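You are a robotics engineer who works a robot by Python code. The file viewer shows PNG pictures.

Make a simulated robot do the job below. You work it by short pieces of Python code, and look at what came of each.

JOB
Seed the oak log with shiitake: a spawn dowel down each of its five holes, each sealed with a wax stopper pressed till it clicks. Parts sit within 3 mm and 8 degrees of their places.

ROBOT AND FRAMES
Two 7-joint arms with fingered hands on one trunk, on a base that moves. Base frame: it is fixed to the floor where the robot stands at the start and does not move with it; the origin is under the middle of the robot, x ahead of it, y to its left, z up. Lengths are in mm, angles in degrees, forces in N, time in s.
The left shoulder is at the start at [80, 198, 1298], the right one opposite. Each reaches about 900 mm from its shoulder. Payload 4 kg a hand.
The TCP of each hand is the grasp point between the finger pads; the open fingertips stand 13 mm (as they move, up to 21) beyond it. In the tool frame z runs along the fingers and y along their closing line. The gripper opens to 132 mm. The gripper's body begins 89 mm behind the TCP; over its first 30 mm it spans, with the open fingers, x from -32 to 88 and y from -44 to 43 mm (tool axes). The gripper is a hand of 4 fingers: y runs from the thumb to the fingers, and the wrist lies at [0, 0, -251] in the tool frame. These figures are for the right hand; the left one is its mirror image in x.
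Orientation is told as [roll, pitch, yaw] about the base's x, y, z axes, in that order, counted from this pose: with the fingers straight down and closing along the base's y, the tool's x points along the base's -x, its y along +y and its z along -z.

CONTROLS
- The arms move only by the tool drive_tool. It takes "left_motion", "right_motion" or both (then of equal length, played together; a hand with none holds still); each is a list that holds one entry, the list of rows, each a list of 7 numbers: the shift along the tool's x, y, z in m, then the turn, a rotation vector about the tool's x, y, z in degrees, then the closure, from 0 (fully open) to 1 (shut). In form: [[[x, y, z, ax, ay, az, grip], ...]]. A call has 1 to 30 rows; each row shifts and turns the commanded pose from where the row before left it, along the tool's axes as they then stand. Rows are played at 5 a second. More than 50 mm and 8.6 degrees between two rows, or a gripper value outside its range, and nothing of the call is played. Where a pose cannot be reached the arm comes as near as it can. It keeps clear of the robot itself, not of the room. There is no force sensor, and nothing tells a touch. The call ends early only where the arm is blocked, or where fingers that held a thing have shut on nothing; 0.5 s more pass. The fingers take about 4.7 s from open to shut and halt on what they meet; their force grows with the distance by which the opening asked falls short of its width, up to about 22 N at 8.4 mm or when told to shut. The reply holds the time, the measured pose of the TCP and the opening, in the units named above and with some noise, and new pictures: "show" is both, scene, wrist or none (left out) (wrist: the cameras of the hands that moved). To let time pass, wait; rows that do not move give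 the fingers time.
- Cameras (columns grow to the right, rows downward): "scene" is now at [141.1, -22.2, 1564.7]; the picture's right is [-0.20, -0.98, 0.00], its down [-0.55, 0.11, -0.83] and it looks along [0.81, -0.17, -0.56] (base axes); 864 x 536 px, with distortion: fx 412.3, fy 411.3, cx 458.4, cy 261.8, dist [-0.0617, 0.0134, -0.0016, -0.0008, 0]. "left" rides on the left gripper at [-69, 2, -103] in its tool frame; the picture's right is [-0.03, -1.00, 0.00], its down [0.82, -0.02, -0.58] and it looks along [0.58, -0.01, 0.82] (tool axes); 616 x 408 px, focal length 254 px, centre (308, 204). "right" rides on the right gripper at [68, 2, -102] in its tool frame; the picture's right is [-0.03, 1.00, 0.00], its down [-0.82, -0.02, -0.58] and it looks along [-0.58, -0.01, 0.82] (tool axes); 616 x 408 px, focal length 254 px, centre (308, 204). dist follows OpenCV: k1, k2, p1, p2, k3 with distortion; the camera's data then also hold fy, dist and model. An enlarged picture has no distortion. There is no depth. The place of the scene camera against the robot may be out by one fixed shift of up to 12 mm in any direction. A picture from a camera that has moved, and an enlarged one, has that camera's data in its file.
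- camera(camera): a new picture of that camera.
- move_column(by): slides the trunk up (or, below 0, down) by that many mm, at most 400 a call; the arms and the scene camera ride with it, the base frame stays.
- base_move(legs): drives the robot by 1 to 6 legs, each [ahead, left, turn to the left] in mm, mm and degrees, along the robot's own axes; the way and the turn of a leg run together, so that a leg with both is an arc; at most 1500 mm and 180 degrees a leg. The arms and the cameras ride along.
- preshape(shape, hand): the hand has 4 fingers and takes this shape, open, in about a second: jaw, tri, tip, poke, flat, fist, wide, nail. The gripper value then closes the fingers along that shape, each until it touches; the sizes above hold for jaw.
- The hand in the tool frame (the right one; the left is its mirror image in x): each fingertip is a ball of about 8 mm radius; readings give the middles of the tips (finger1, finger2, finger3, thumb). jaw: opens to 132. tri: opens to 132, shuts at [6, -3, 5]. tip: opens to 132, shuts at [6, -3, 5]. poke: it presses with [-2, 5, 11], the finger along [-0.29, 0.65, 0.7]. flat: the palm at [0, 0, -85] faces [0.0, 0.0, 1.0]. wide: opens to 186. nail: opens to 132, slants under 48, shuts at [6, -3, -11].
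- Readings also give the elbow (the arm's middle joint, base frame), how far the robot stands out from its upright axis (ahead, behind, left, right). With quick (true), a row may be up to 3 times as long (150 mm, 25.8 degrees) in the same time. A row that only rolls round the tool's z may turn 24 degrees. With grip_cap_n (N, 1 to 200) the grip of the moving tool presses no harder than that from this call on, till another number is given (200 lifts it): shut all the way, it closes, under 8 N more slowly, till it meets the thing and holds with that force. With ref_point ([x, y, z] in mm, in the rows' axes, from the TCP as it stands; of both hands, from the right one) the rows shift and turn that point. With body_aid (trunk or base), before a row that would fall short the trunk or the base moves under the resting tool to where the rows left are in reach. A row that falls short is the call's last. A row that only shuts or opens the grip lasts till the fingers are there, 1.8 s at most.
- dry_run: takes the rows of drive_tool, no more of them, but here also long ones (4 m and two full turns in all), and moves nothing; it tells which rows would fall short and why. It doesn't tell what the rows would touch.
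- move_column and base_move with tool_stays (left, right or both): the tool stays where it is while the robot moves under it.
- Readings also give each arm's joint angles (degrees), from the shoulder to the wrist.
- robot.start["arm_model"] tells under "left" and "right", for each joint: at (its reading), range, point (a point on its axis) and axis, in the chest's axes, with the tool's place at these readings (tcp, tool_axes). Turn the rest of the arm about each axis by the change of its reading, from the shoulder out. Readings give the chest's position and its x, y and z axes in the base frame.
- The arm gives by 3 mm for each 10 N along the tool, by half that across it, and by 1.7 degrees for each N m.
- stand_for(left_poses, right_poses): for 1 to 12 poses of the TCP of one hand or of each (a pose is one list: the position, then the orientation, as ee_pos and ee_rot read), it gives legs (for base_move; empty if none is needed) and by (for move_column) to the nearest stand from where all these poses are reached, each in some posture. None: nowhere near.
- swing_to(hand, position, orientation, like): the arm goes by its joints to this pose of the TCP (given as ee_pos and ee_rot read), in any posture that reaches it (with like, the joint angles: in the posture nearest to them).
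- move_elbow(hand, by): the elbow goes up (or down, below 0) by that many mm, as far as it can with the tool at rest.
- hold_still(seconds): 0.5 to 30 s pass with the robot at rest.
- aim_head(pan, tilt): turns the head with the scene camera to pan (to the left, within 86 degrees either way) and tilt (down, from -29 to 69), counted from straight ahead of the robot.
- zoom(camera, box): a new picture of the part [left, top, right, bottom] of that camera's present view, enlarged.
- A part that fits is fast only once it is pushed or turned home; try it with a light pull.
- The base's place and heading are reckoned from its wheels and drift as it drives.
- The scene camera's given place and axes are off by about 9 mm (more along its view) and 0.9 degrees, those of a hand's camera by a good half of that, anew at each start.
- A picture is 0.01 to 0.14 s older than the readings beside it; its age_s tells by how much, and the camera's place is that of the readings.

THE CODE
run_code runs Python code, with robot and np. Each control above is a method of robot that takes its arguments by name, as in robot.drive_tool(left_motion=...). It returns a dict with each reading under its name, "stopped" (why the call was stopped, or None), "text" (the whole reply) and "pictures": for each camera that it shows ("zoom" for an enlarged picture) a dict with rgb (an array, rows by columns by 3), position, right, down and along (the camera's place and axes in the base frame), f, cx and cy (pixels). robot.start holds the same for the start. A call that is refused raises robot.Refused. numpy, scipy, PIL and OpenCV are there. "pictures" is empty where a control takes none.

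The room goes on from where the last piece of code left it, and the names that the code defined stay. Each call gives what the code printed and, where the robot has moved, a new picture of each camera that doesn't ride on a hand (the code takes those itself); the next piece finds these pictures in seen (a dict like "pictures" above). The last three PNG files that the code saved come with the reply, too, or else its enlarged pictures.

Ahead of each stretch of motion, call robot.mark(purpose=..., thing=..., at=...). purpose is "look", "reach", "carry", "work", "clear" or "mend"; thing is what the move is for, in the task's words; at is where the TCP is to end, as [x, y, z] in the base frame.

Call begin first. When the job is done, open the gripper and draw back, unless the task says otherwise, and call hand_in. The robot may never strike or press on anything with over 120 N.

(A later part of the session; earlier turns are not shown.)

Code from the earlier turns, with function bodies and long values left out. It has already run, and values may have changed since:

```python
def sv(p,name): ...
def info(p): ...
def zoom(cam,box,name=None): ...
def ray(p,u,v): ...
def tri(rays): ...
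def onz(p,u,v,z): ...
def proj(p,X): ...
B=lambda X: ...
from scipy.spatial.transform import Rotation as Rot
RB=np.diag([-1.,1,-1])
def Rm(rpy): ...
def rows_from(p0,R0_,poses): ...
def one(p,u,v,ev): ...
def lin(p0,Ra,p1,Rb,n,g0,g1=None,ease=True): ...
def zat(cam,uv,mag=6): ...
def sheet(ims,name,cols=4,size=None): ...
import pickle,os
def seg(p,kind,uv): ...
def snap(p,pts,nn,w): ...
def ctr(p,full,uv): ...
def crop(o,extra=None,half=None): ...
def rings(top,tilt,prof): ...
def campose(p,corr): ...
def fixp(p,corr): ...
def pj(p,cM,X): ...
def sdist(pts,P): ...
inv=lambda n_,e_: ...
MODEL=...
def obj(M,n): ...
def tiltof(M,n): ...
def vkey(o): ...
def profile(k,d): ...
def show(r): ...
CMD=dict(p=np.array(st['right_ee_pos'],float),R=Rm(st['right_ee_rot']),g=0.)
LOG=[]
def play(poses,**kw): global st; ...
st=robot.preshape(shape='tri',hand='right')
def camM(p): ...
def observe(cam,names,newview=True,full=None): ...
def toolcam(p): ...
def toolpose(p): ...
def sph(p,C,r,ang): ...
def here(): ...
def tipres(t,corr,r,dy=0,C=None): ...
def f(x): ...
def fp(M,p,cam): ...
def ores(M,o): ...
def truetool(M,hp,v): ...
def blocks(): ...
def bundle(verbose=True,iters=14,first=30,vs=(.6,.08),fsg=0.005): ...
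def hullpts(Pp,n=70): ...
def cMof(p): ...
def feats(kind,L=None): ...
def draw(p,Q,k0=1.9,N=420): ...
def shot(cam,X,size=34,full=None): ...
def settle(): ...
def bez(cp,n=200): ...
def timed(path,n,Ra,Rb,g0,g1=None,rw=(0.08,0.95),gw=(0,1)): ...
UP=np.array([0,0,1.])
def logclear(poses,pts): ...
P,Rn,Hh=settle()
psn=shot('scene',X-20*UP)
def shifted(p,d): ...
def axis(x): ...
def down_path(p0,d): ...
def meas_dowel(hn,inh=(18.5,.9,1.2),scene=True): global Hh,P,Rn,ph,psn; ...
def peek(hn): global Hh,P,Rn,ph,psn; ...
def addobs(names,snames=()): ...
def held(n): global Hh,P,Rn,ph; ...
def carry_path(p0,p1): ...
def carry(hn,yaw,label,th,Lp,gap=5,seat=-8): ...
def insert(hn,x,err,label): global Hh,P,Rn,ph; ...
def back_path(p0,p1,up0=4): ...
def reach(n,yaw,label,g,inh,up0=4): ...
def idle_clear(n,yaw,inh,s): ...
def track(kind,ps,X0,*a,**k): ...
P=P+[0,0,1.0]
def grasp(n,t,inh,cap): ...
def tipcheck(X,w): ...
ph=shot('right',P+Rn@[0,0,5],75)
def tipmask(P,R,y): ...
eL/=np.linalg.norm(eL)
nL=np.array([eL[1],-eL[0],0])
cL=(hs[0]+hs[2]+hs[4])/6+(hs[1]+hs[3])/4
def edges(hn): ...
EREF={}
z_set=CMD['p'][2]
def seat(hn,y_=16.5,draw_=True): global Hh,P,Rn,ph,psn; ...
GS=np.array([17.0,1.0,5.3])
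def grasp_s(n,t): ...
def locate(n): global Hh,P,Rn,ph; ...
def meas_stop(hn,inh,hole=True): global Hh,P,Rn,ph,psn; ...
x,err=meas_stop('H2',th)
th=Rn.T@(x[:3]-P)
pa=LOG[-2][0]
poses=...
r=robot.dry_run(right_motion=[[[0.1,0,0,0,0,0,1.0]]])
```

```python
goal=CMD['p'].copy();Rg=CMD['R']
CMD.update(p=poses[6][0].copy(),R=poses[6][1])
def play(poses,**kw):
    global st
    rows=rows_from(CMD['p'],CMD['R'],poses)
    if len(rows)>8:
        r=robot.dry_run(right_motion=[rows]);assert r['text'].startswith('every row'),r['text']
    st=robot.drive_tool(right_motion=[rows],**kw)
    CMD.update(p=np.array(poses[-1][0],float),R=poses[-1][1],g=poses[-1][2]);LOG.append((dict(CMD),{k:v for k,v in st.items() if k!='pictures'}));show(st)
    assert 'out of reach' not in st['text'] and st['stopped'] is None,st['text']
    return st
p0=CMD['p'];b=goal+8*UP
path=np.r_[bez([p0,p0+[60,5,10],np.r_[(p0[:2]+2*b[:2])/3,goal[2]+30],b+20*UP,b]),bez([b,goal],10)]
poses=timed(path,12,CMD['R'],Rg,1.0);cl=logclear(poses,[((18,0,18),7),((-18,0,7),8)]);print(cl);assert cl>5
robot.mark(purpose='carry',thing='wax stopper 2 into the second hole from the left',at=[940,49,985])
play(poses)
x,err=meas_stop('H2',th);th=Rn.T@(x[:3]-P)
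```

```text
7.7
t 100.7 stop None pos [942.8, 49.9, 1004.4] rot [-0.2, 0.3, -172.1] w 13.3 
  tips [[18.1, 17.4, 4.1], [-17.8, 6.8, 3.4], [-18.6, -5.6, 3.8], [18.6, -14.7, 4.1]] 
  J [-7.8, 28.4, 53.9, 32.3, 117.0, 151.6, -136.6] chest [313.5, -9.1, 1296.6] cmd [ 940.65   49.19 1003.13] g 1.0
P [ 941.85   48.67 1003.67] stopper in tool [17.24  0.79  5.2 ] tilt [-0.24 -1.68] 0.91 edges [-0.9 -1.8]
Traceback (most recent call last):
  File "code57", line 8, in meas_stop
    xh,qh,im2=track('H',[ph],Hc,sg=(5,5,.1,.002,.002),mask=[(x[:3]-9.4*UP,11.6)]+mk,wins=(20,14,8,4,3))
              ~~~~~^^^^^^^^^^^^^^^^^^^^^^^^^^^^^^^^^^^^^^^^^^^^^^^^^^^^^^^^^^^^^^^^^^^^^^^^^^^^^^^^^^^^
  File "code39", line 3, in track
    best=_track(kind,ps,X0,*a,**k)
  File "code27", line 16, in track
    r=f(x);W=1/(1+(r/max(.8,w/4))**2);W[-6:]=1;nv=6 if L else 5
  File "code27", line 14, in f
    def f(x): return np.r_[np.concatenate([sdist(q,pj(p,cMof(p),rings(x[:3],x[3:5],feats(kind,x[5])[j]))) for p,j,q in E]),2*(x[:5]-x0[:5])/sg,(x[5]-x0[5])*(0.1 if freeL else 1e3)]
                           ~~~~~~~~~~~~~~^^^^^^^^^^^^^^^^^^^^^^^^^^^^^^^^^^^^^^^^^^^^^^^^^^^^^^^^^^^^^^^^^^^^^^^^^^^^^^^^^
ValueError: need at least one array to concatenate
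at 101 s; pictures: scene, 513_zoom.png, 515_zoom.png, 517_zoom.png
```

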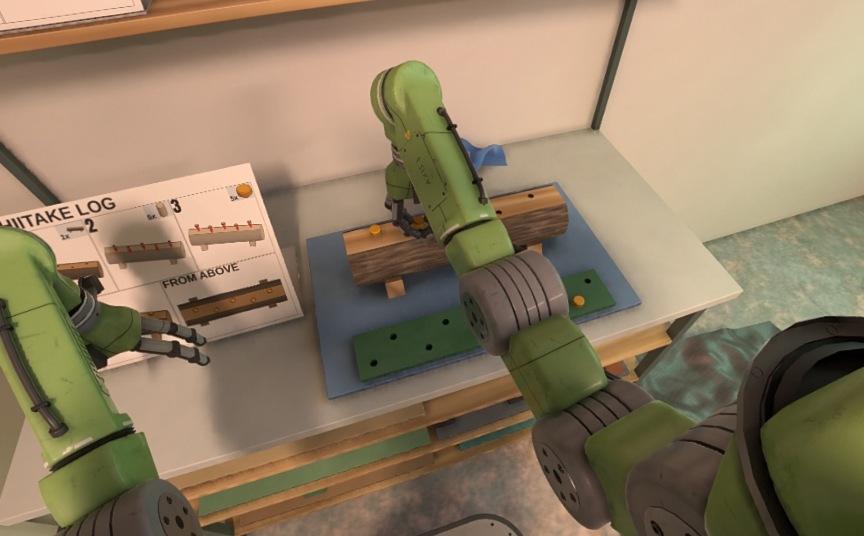

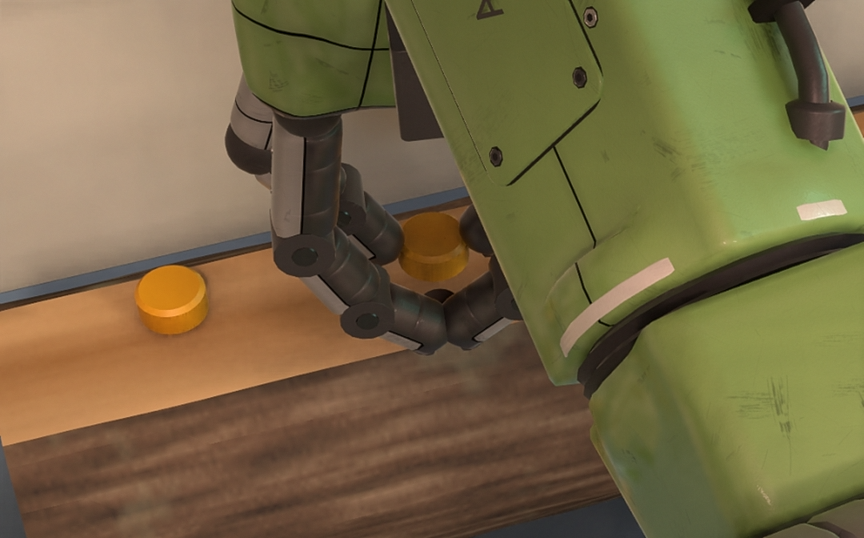

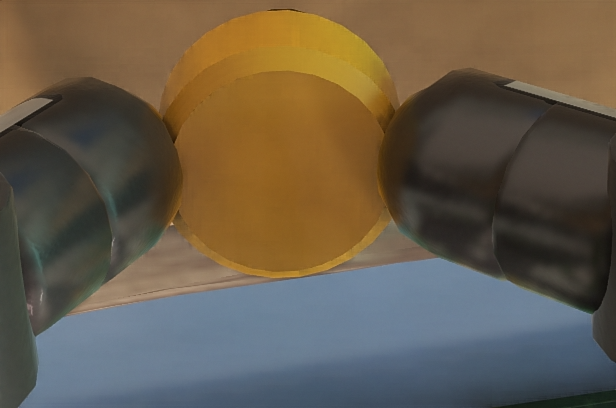

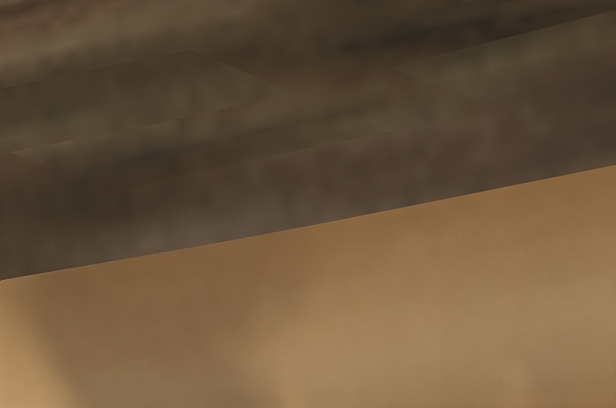

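```python
for i in(2,3,4,5): EREF['H%d'%i]=np.array([.8,-.45])
x,err=meas_stop('H2',th,False);th=Rn.T@(x[:3]-P)
```

```text
P [ 941.85   48.67 1003.67] stopper in tool [17.24  0.79  5.21] tilt [-0.15 -1.6 ] 0.92 edges [-1.55 -1.8 ]
edge shift [-2.35 -1.35]
scene: top-hole [ 3.2   0.14 28.09] 0.84 hand: top-hole [ 2.96  0.3  28.09]
stereo top-hole [ 3.03  0.12 28.26] stem-hole [ 3.07  0.54 13.27]
at 101 s; pictures: c.png
```

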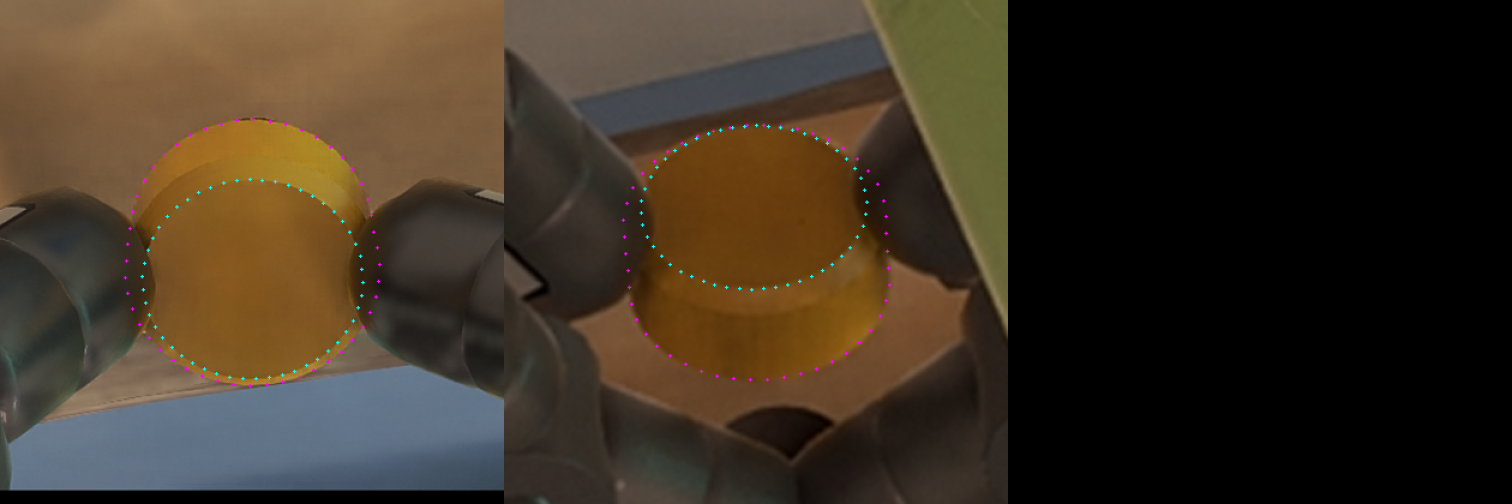

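```python
play(timed(down_path(CMD['p'],[-.8*err[0],-.6*err[1],2.0-err[2]]),5,CMD['R'],CMD['R'],1.0))
x,err=meas_stop('H2',th,False)
```

```text
t 102.0 stop None pos [940.2, 47.9, 991.9] rot [-0.2, 0.2, -172.1] w 13.3 
  tips [[18.1, 17.4, 4.1], [-17.8, 6.8, 3.4], [-18.6, -5.6, 3.8], [18.6, -14.7, 4.1]] 
  J [-7.8, 26.5, 54.4, 32.2, 120.0, 148.0, -133.6] chest [312.2, -9.5, 1299.6] cmd [938.19  48.87 991.86] g 1.0
P [939.35  47.39 991.96] stopper in tool [17.28  0.76  5.15] tilt [-0.2  -1.42] 0.85 edges [-3.45 -2.35]
edge shift [-4.25 -1.9 ]
scene: top-hole [ 1.21 -1.09 16.41] 0.93 hand: top-hole [ 1.   -0.78 16.41]
stereo top-hole [ 1.11 -1.1  16.51] stem-hole [ 1.16 -0.73  1.52]
at 102 s; pictures: scene, c.png
```

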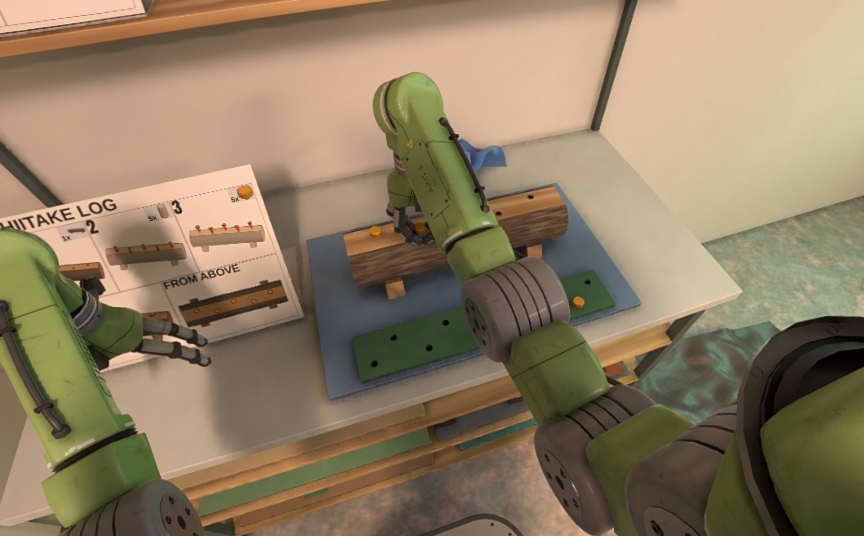

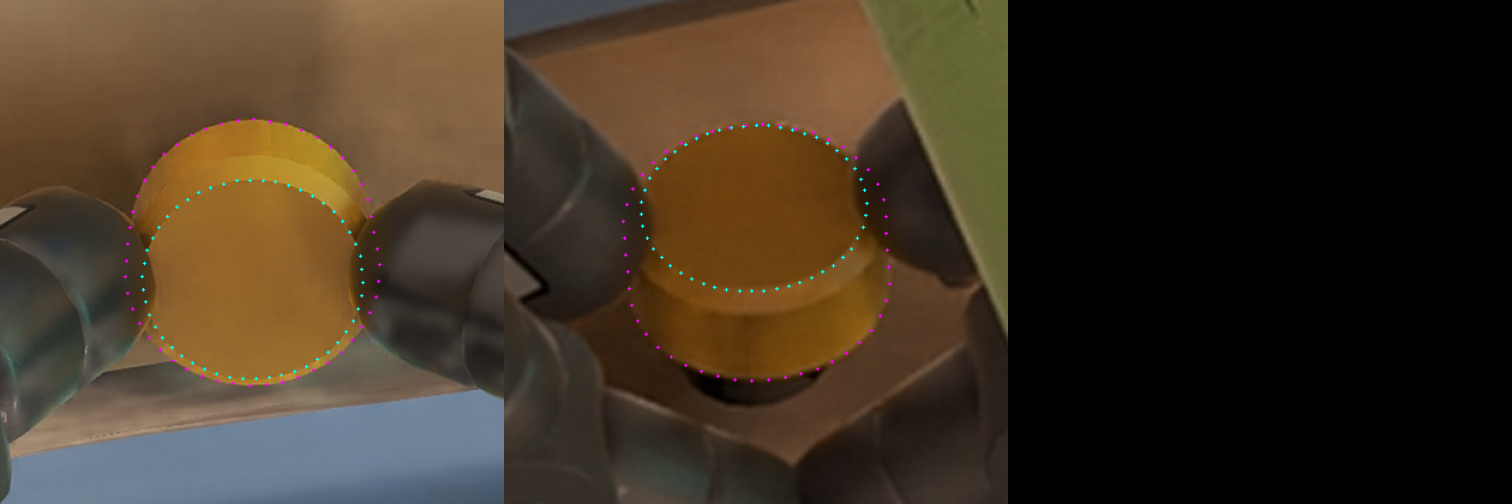

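```python
def set_in(hn,err):
    p0=CMD['p'];d=np.array([-.8*err[0],-.8*err[1],-(err[2]+15-10.0)])
    play(timed(bez([p0,p0+[d[0],d[1],0],p0+[d[0],d[1],d[2]*.15],p0+[d[0],d[1],d[2]*.4],p0+d]),5,CMD['R'],CMD['R'],1.0))
    return meas_stop(hn,th,False)
x,err=set_in('H2',err)
```

```text
t 103.4 stop None pos [936.9, 49.8, 985.9] rot [-0.2, 0.3, -172.1] w 13.3 
  tips [[18.1, 17.4, 4.1], [-17.8, 6.8, 3.4], [-18.6, -5.6, 3.8], [18.5, -16.1, 4.1]] 
  J [-8.0, 26.1, 53.3, 33.3, 120.8, 147.0, -132.6] chest [312.1, -9.6, 1299.7] cmd [937.26  49.45 985.35] g 1.0
P [939.23  49.09 985.13] stopper in tool [17.34  0.73  4.81] tilt [-0.29 -0.97] 0.8 edges [ 0.6  -1.65]
edge shift [-0.2 -1.2]
scene: top-hole [0.5  0.41 9.96] 0.86 hand: top-hole [0.27 0.73 9.96]
stereo top-hole [ 0.39  0.39 10.08] stem-hole [ 0.46  0.65 -4.92]
at 103 s; pictures: scene, c.png
```

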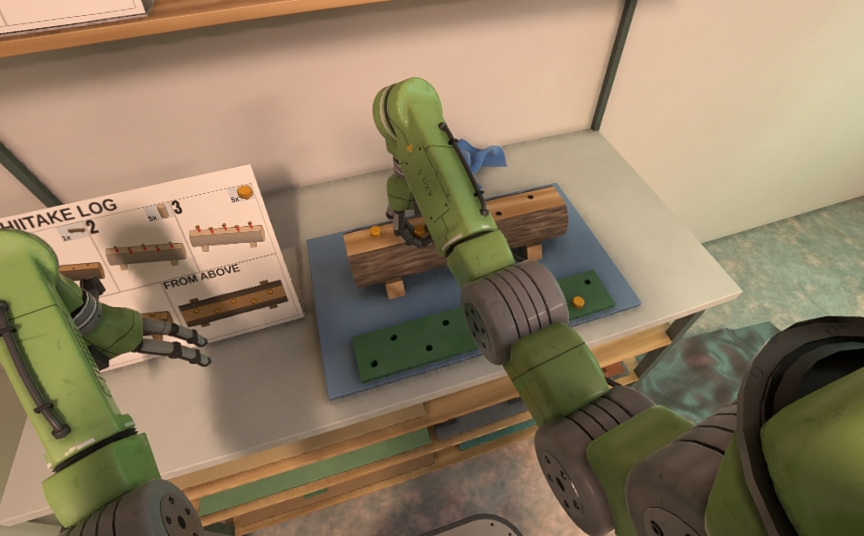

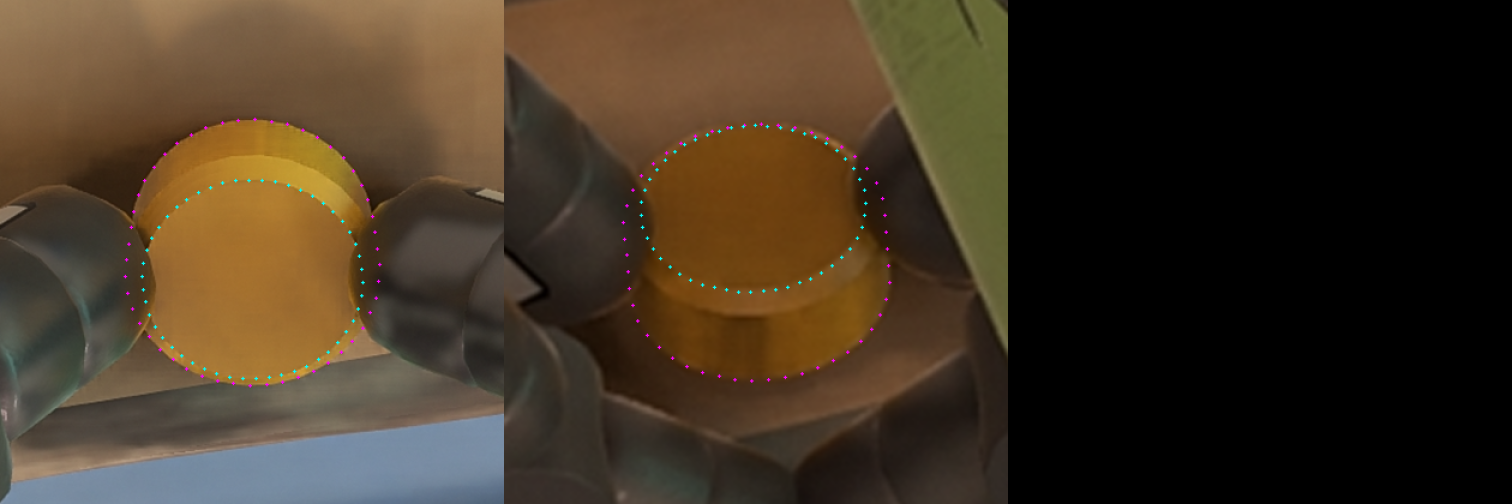

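```python
def press(hn,label,err,dz=6.):
    global z_set
    z_set=CMD['p'][2]
    robot.mark(purpose='work',thing=label+', pressed till it clicks',at=np.r_[CMD['p'][:2],985].round().tolist())
    play(timed(bez([CMD['p'],CMD['p']+[-.5*err[0],-.5*err[1],-dz]]),4,CMD['R'],CMD['R'],1.0))
    r=seat(hn);os.replace('c.png','a.png');return r
def pull(hn,label,dz=3.):
    robot.mark(purpose='work',thing=label+', light pull to check the click',at=np.r_[CMD['p'][:2],988].round().tolist())
    play(timed(bez([CMD['p'],np.r_[CMD['p'][:2],z_set+dz]]),4,CMD['R'],CMD['R'],1.0))
    return seat(hn,15)
press('H2','wax stopper 2',err);pull('H2','wax stopper 2')
```

```text
t 104.4 stop None pos [939.3, 48.8, 983.1] rot [-0.4, 0.8, -172.1] w 13.3 
  tips [[18.1, 17.4, 4.1], [-17.8, 6.8, 3.4], [-18.6, -5.6, 3.8], [18.7, -14.5, 3.8]] 
  J [-7.9, 25.9, 52.8, 34.1, 121.4, 146.2, -132.1] chest [310.5, -9.3, 1299.1] cmd [937.03  49.13 979.35] g 1.0
hand: height 12.18 n off 0.92 tilt [-0.33 -0.32] 0.84 in tool [17.41  0.87  4.23]
scene: if centred [ 0.   -0.03  9.55] tilt [ 0.89 -0.05] 0.84
t 105.7 stop None pos [939.0, 47.9, 989.0] rot [-0.4, 0.3, -172.1] w 11.5 
  tips [[17.8, 12.9, 2.3], [-17.8, 6.8, 3.4], [-18.5, -4.9, 5.3], [19.0, -10.5, 2.3]] 
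  J [-7.9, 26.2, 54.1, 32.8, 120.4, 147.5, -133.1] chest [312.9, -9.7, 1300.0] cmd [937.03  49.13 988.35] g 1.0
hand: height 11.68 n off 0.84 tilt [-0.25  0.12] 0.85 in tool [17.03 -0.26 10.47]
scene: if centred [-0.    0.04  9.73] tilt [ 1.17 -0.01] 0.81
at 106 s; pictures: scene, a.png, c.png
```

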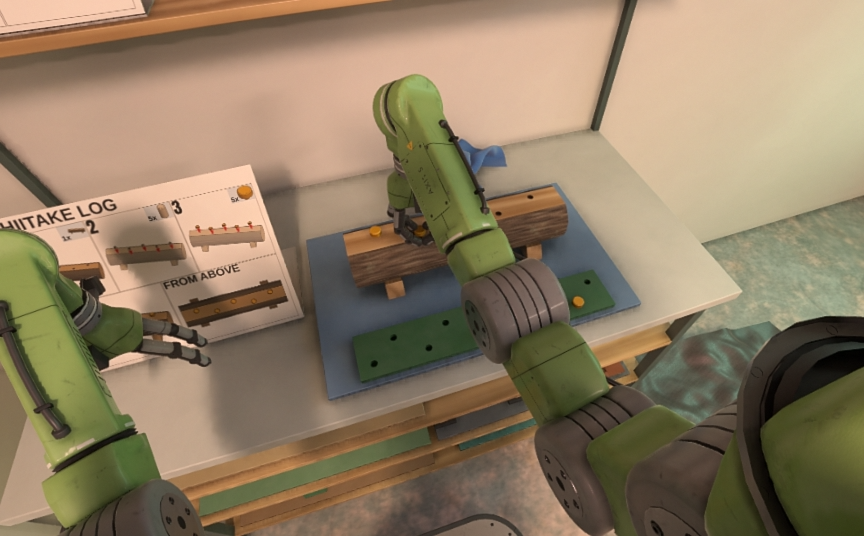

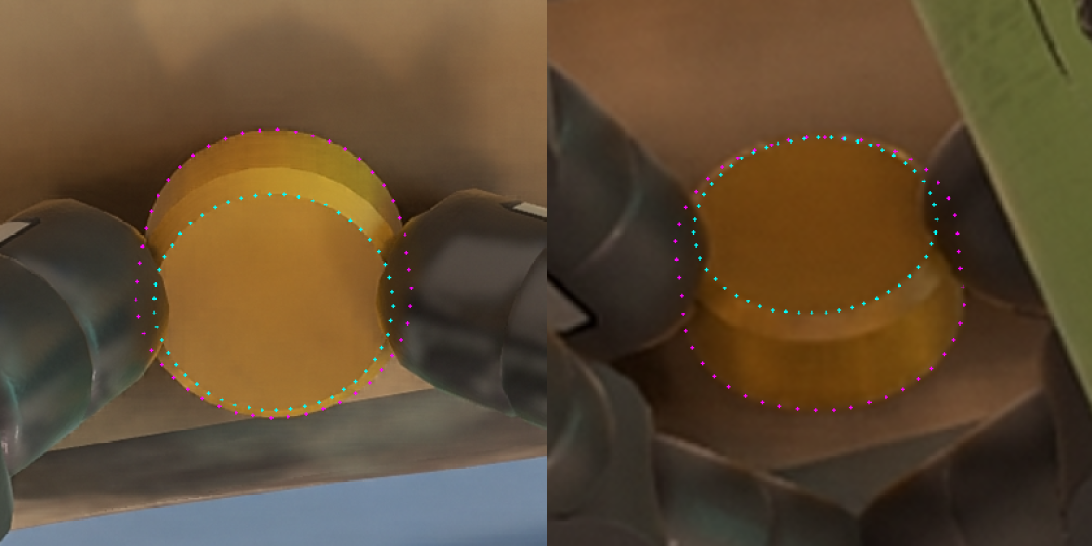

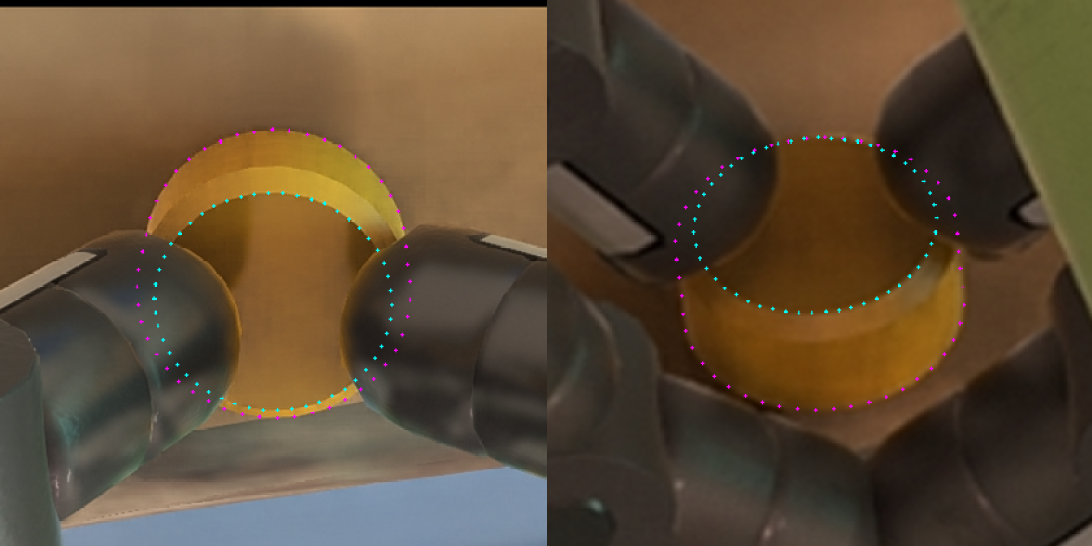

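```python
def release(hn,label):
    robot.mark(purpose='clear',thing=label+', let go',at=CMD['p'].round().tolist())
    play([(CMD['p'],CMD['R'],0.75)]);return seat(hn,24)
release('H2','wax stopper 2')
def back_path(p0,p1,up0=4):
    a=p0+up0*UP;b=p1+16*UP
    return np.r_[bez([p0,a],10),bez([a,a+26*UP,np.r_[(a[:2]+b[:2])/2,p0[2]+35],b+55*UP,b]),bez([b,p1],10)]
def carry_path(p0,p1):
    a=p0+14*UP;b=p1+12*UP
    return np.r_[bez([p0,a],20),bez([a,a+55*UP,np.r_[.45*a[:2]+.55*b[:2],p1[2]+50],b+26*UP,b]),bez([b,p1],10)]
OFF=np.array([.25,-1.15,1.4])
t,q=reach('S3',182,'wax stopper 3',0.75,GS,up0=7);assert q>.7
th,q=grasp_s('S3',t)
```

```text
t 106.7 stop None pos [939.1, 48.2, 989.8] rot [-0.2, 0.3, -172.1] w 33.3 
  tips [[17.5, 24.4, 4.9], [-17.4, 23.7, 5.0], [-17.8, -24.5, 4.8], [18.4, -24.7, 5.1]] 
  J [-7.9, 26.1, 54.2, 32.7, 120.4, 147.5, -133.2] chest [313.1, -9.4, 1299.9] cmd [937.03  49.13 988.35] g 0.75
hand: height 11.84 n off 0.86 tilt [-0.25 -0.17] 0.94 in tool [17.64 -0.04  9.41]
scene: if centred [ 0.01 -0.09  9.78] tilt [ 0.24 -0.06] 0.86
clear 28.6
t 110.1 stop None pos [779.0, -60.5, 888.7] rot [-0.2, 0.2, -177.7] w 33.7 
  tips [[17.5, 24.4, 4.9], [-17.4, 23.7, 5.0], [-18.2, -24.9, 5.0], [18.4, -24.7, 5.1]] 
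  J [-2.6, -33.3, 80.0, 63.5, 124.7, 142.0, -128.4] chest [310.9, -9.9, 1297.3] cmd [776.83 -57.94 887.55] g 0.75
P [779.54 -60.39 888.5 ] off [-1.16 -1.09 -0.62] tilt [-0.15  0.03] 0.98 in tool [13.38  0.34  5.82]
t 112.6 stop None pos [777.2, -58.3, 887.1] rot [-0.2, 0.3, -177.7] w 10.8 
  tips [[17.2, 18.0, 5.0], [-18.0, 3.5, 5.4], [-17.4, -6.4, 5.4], [18.8, -14.3, 5.6]] 
  J [-3.0, -33.7, 79.9, 64.1, 124.8, 141.9, -128.0] chest [310.8, -10.0, 1297.3] cmd [773.92 -57.52 886.52] g 1.0
P [778.2  -58.58 888.32] held in tool [15.39  1.85  5.25] tilt [-0.15  0.13] 0.9
at 113 s; pictures: scene, c.png, b.png
```

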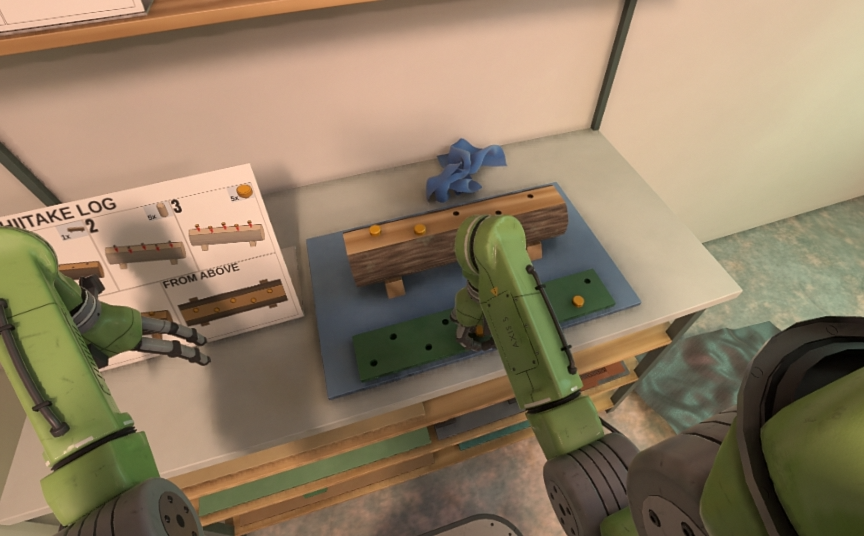

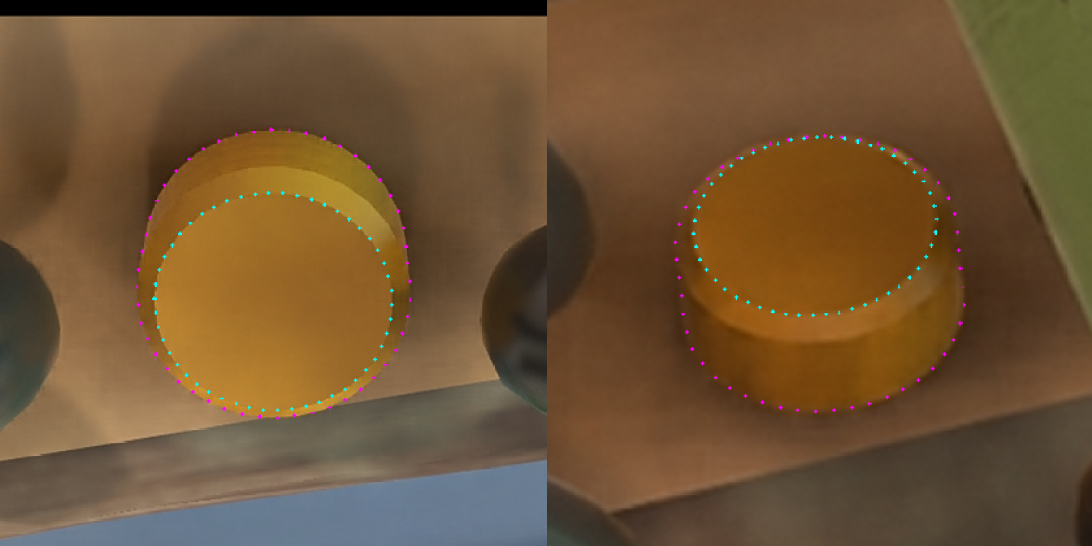

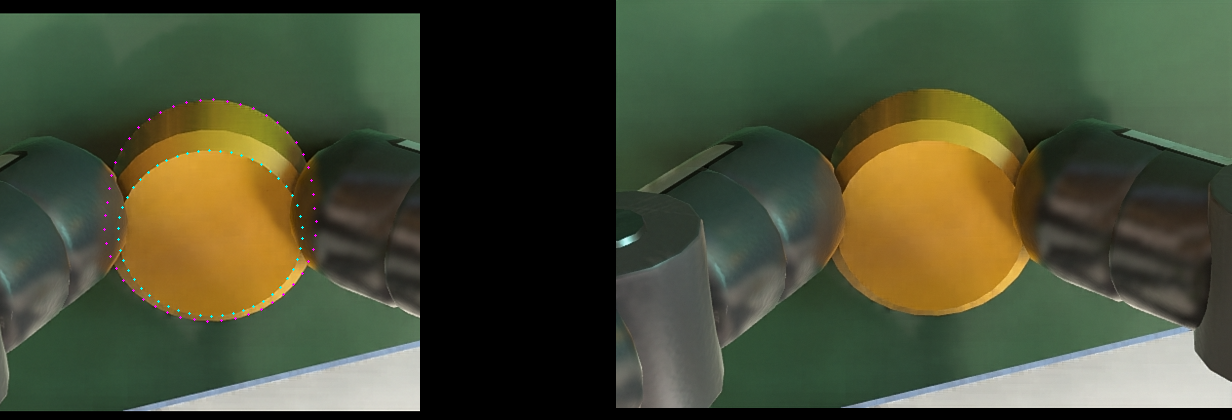

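```python
OFF=np.array([2.4,-1.2,0.4])
carry('H3',178,'wax stopper 3 into the middle hole',th+[0,0,.5],17,gap=3,seat=-7)
x,err=meas_stop('H3',th,False);th=Rn.T@(x[:3]-P)
```

```text
clear 26.2
t 116.7 stop None pos [985.7, -16.0, 996.2] rot [-0.3, 0.1, 177.8] w 9.6 
  tips [[17.3, 17.9, 5.2], [-18.0, 3.5, 5.4], [-17.5, -8.3, 6.1], [18.4, -15.1, 4.8]] 
  J [0.1, 33.5, 52.7, 23.2, 126.2, 140.1, -125.3] chest [313.7, -10.1, 1296.8] cmd [985.4  -15.61 995.82] g 1.0
P [987.1  -15.87 996.43] stopper in tool [15.07  1.59  6.65] tilt [-0.16 -0.37] 0.87 edges [ 2.1 -0.7]
edge shift [ 1.3  -0.25]
scene: top-hole [-1.22 -0.09 19.34] 0.81 hand: top-hole [-0.77  1.25 19.34]
stereo top-hole [-0.56 -0.11 18.69] stem-hole [-0.51 -0.01  3.69]
at 117 s; pictures: scene, c.png
```

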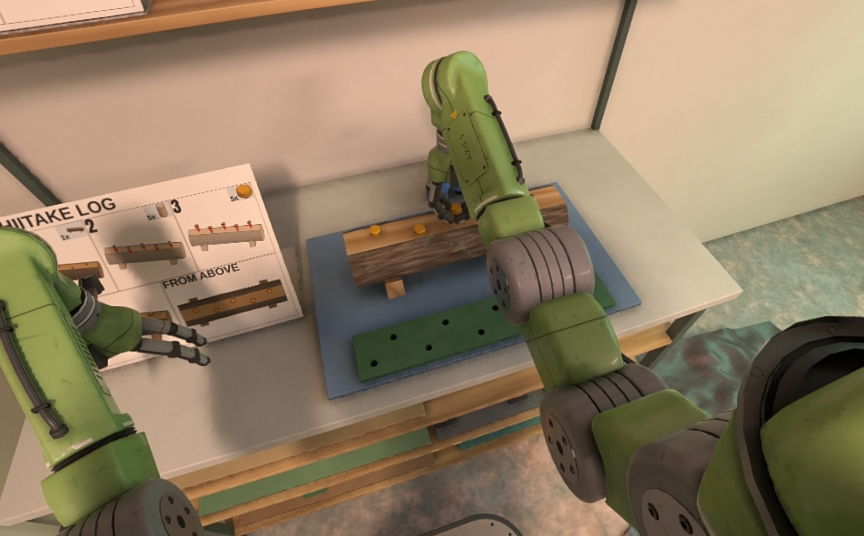

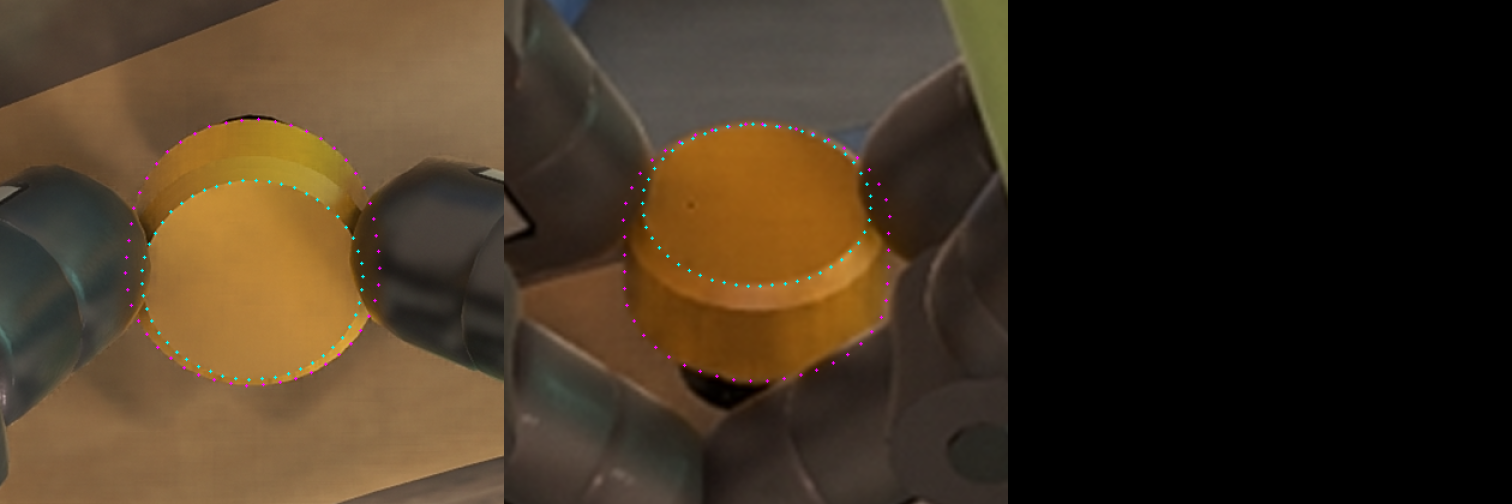

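```python
x,err=set_in('H3',err);assert err[2]<-3 and np.linalg.norm(err[:2])<1.8
press('H3','wax stopper 3',err,5+max(0,err[2]+5.5));z_set-=max(0,err[2]+5)
pull('H3','wax stopper 3',2.5)
```

```text
t 117.9 stop None pos [987.0, -15.8, 988.0] rot [-0.1, 0.2, 177.7] w 9.6 
  tips [[17.3, 17.9, 5.2], [-18.0, 3.5, 5.4], [-17.5, -8.3, 6.1], [18.4, -15.1, 4.8]] 
  J [0.1, 33.5, 51.2, 24.0, 127.1, 138.8, -124.3] chest [313.8, -10.2, 1296.8] cmd [985.81 -15.6  987.13] g 1.0
P [987.34 -16.94 988.27] stopper in tool [15.08  1.78  6.67] tilt [-0.16 -0.53] 0.89 edges [ 1.1  -1.95]
edge shift [ 0.3 -1.5]
scene: top-hole [ 0.36  0.44 11.16] 0.83 hand: top-hole [ 0.67  0.32 11.16]
stereo top-hole [ 0.57  0.43 10.95] stem-hole [ 0.61  0.57 -4.05]
t 119.2 stop None pos [988.7, -16.5, 985.2] rot [-0.2, 0.5, 177.6] w 9.6 
  tips [[18.4, 16.5, 5.1], [-18.0, 3.5, 5.4], [-18.0, -7.2, 4.8], [19.1, -14.3, 5.2]] 
  J [0.1, 33.2, 50.7, 24.7, 127.6, 138.0, -123.8] chest [311.9, -10.0, 1297.6] cmd [985.5  -15.88 980.68] g 1.0
hand: height 6.51 n off -0.27 tilt [-0.09  0.03] 0.88 in tool [14.88  1.64  5.55]
scene: if centred [-0.   -0.1   9.57] tilt [-0.66  0.04] 0.91
t 120.5 stop None pos [987.4, -15.9, 989.8] rot [-0.3, 0.3, 177.6] w 7.2 
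  tips [[18.2, 14.1, 3.9], [-18.0, 3.5, 5.4], [-17.9, -7.6, 5.7], [18.8, -12.2, 4.0]] 
  J [0.1, 33.1, 51.8, 24.0, 126.8, 139.1, -124.6] chest [313.2, -10.4, 1296.7] cmd [985.5  -15.88 988.68] g 1.0
hand: height 13.79 n off 1.95 tilt [-0.42 -0.06] 0.93 in tool [15.83  1.47 10.69]
scene: if centred [0.   0.08 9.69] tilt [-0.23  0.53] 0.77
at 120 s; pictures: scene, a.png, c.png
```

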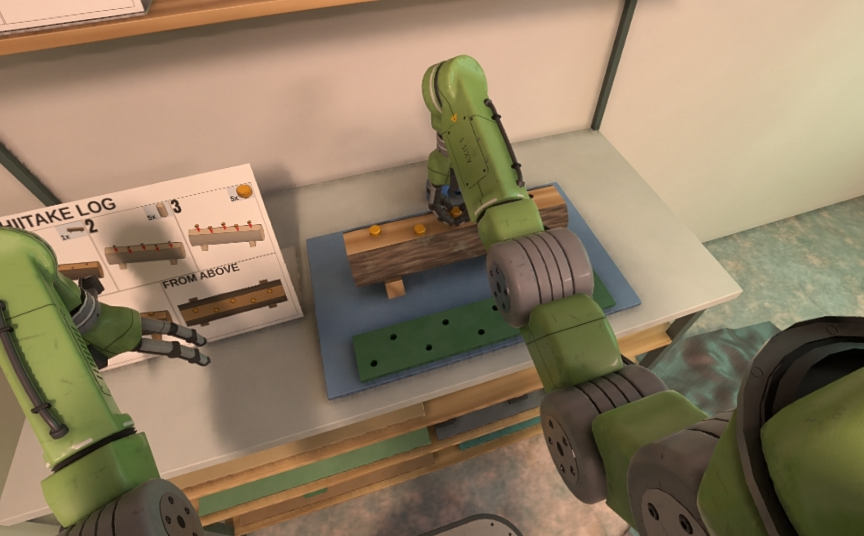

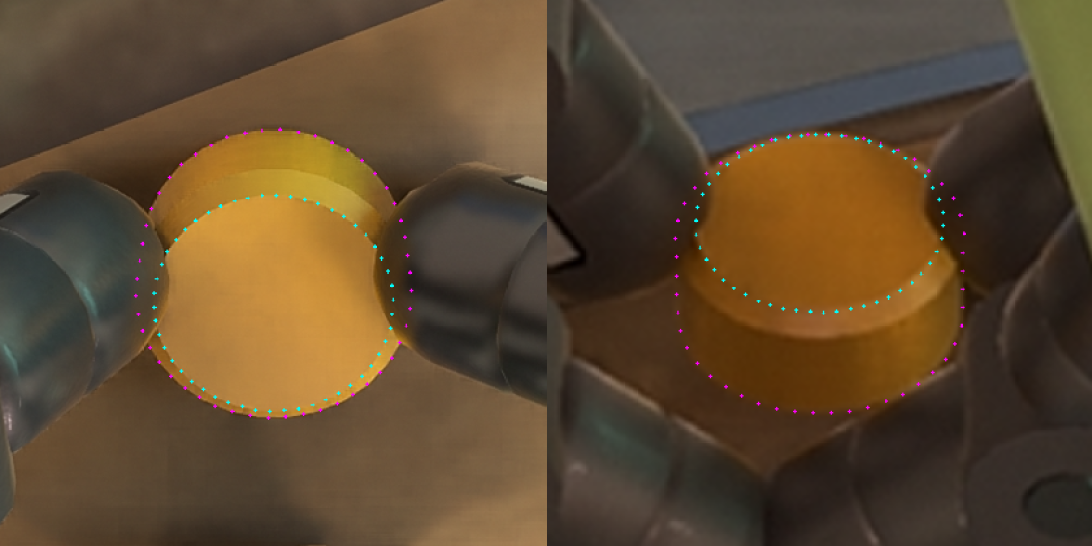

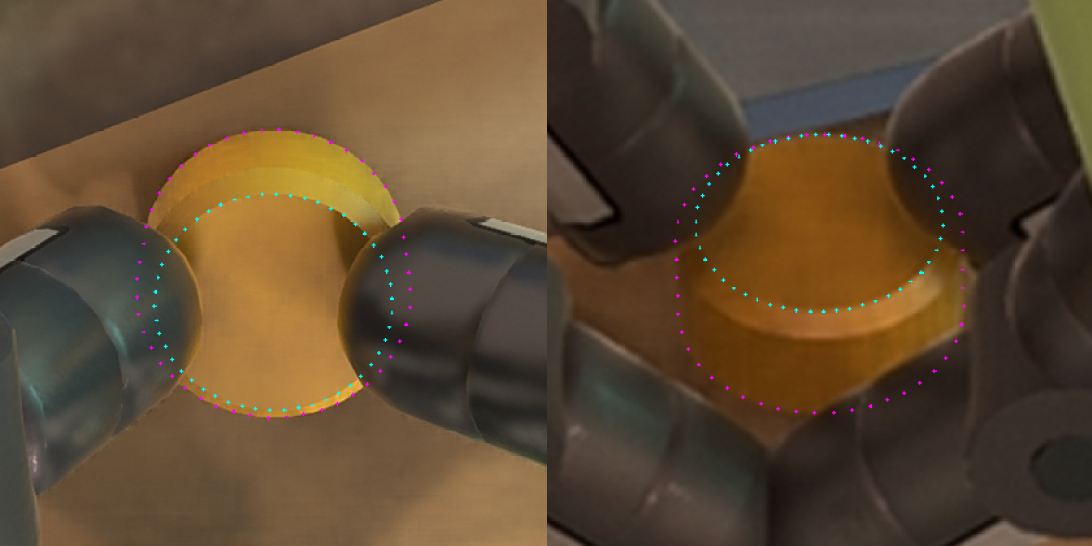

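```python
release('H3','wax stopper 3')
def grasp_s(n,t):
    er=t-GS;assert np.abs(er).max()<4.5
    p1=CMD['p']+Rn@(er*[.9,.9,0]);p2=p1+Rn@[0,0,max(er[2],0)+.7]
    play([((p1*2+p2)/3,CMD['R'],CMD['g']),(p2,CMD['R'],CMD['g']),(p2,CMD['R'],1.0)],grip_cap_n=10)
    return held(n)
OFF=np.array([2.9,-1.8,-0.3])
t,q=reach('S4',170,'wax stopper 4',0.75,GS,up0=7);assert q>.7
th,q=grasp_s('S4',t)
```

```text
t 122.0 stop None pos [985.8, -15.5, 989.3] rot [-0.1, 0.2, 177.8] w 32.8 
  tips [[18.2, 26.6, 4.8], [-17.9, 24.5, 6.2], [-19.2, -24.5, 5.8], [19.3, -25.6, 4.8]] 
  J [0.1, 33.3, 51.6, 24.0, 126.9, 139.1, -124.5] chest [313.6, -10.2, 1296.6] cmd [985.5  -15.88 988.68] g 0.75
hand: height 13.56 n off 1.96 tilt [-0.17  0.07] 1.0 in tool [15.77  2.31  9.59]
scene: if centred [0.   0.1  9.74] tilt [0.05 0.78] 0.88
clear 26.4
t 125.5 stop None pos [805.0, -149.9, 888.6] rot [-0.3, 0.1, 169.9] w 32.5 
  tips [[17.7, 24.9, 5.0], [-17.9, 24.5, 6.2], [-19.2, -24.5, 5.8], [19.3, -25.6, 4.8]] 
  J [12.5, -33.0, 83.4, 59.4, 125.7, 140.9, -130.3] chest [313.2, -10.6, 1293.2] cmd [ 803.31 -149.24  889.28] g 0.75
P [ 805.   -150.77  889.72] off [-1.04 -1.08 -0.84] tilt [-0.03  0.07] 1.0 in tool [17.33  1.89  7.19]
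t 128.2 stop None pos [804.3, -150.5, 888.5] rot [-0.3, 0.2, 169.9] w 12.1 
  tips [[18.5, 17.1, 4.5], [-18.0, 5.7, 3.9], [-17.1, -6.3, 3.5], [18.7, -15.3, 4.9]] 
  J [12.5, -33.1, 83.0, 59.7, 125.9, 140.6, -130.1] chest [312.8, -10.6, 1293.3] cmd [ 803.48 -150.07  886.69] g 1.0
P [ 803.41 -151.76  888.05] held in tool [18.5   0.95  5.26] tilt [0.01 0.21] 0.92
at 128 s; pictures: scene, c.png, b.png
```

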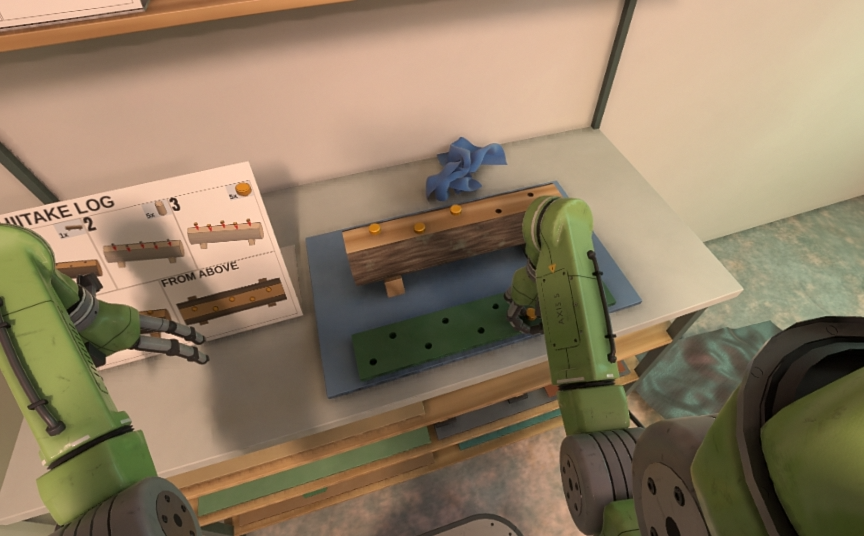

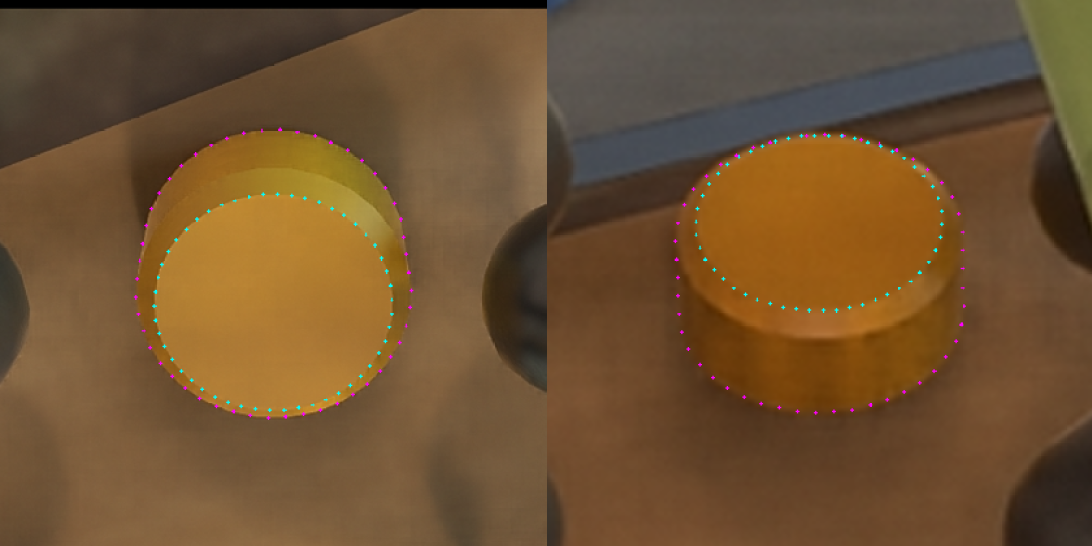

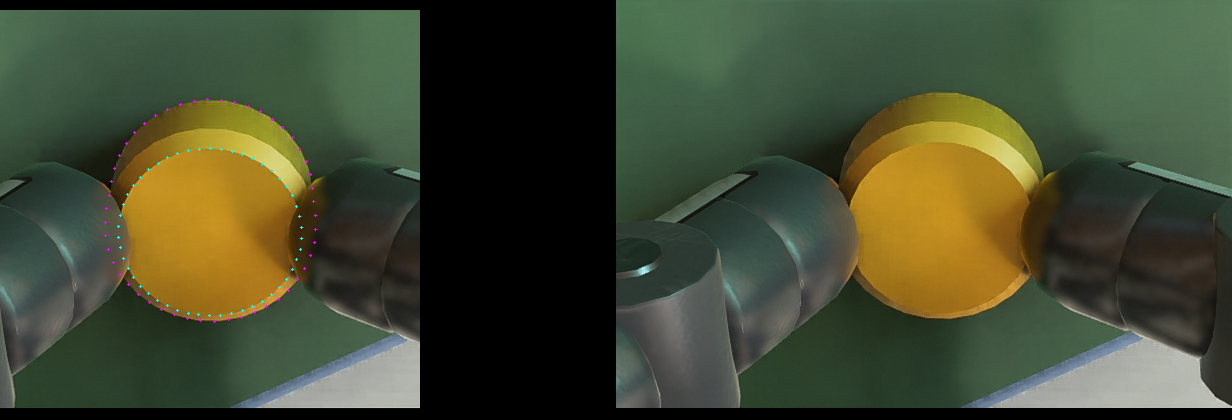

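```python
OFF=np.array([2.0,-1.2,0.3])
carry('H4',170,'wax stopper 4 into the fourth hole from the left',th+[0,0,.7],17,gap=2.5,seat=-7)
x,err=meas_stop('H4',th,False);th=Rn.T@(x[:3]-P)
```

```text
clear 26.9
t 132.0 stop None pos [984.4, -96.9, 996.8] rot [-0.3, 0.2, 169.9] w 12.0 
  tips [[18.5, 17.1, 4.5], [-18.0, 5.7, 3.9], [-17.1, -6.3, 3.5], [18.7, -15.3, 4.9]] 
  J [8.2, 26.7, 61.0, 23.0, 124.3, 142.7, -127.5] chest [313.5, -10.7, 1296.4] cmd [983.09 -97.21 995.66] g 1.0
P [985.6  -96.41 997.37] stopper in tool [18.56  0.67  5.87] tilt [-0.17  1.41] 0.93 edges [-3.1  0.7]
edge shift [-3.9   1.15]
scene: top-hole [ 0.    1.35 21.06] 0.93 hand: top-hole [-0.45  1.96 21.06]
stereo top-hole [-0.26  1.4  21.31] stem-hole [-0.21  1.03  6.31]
at 132 s; pictures: scene, c.png
```

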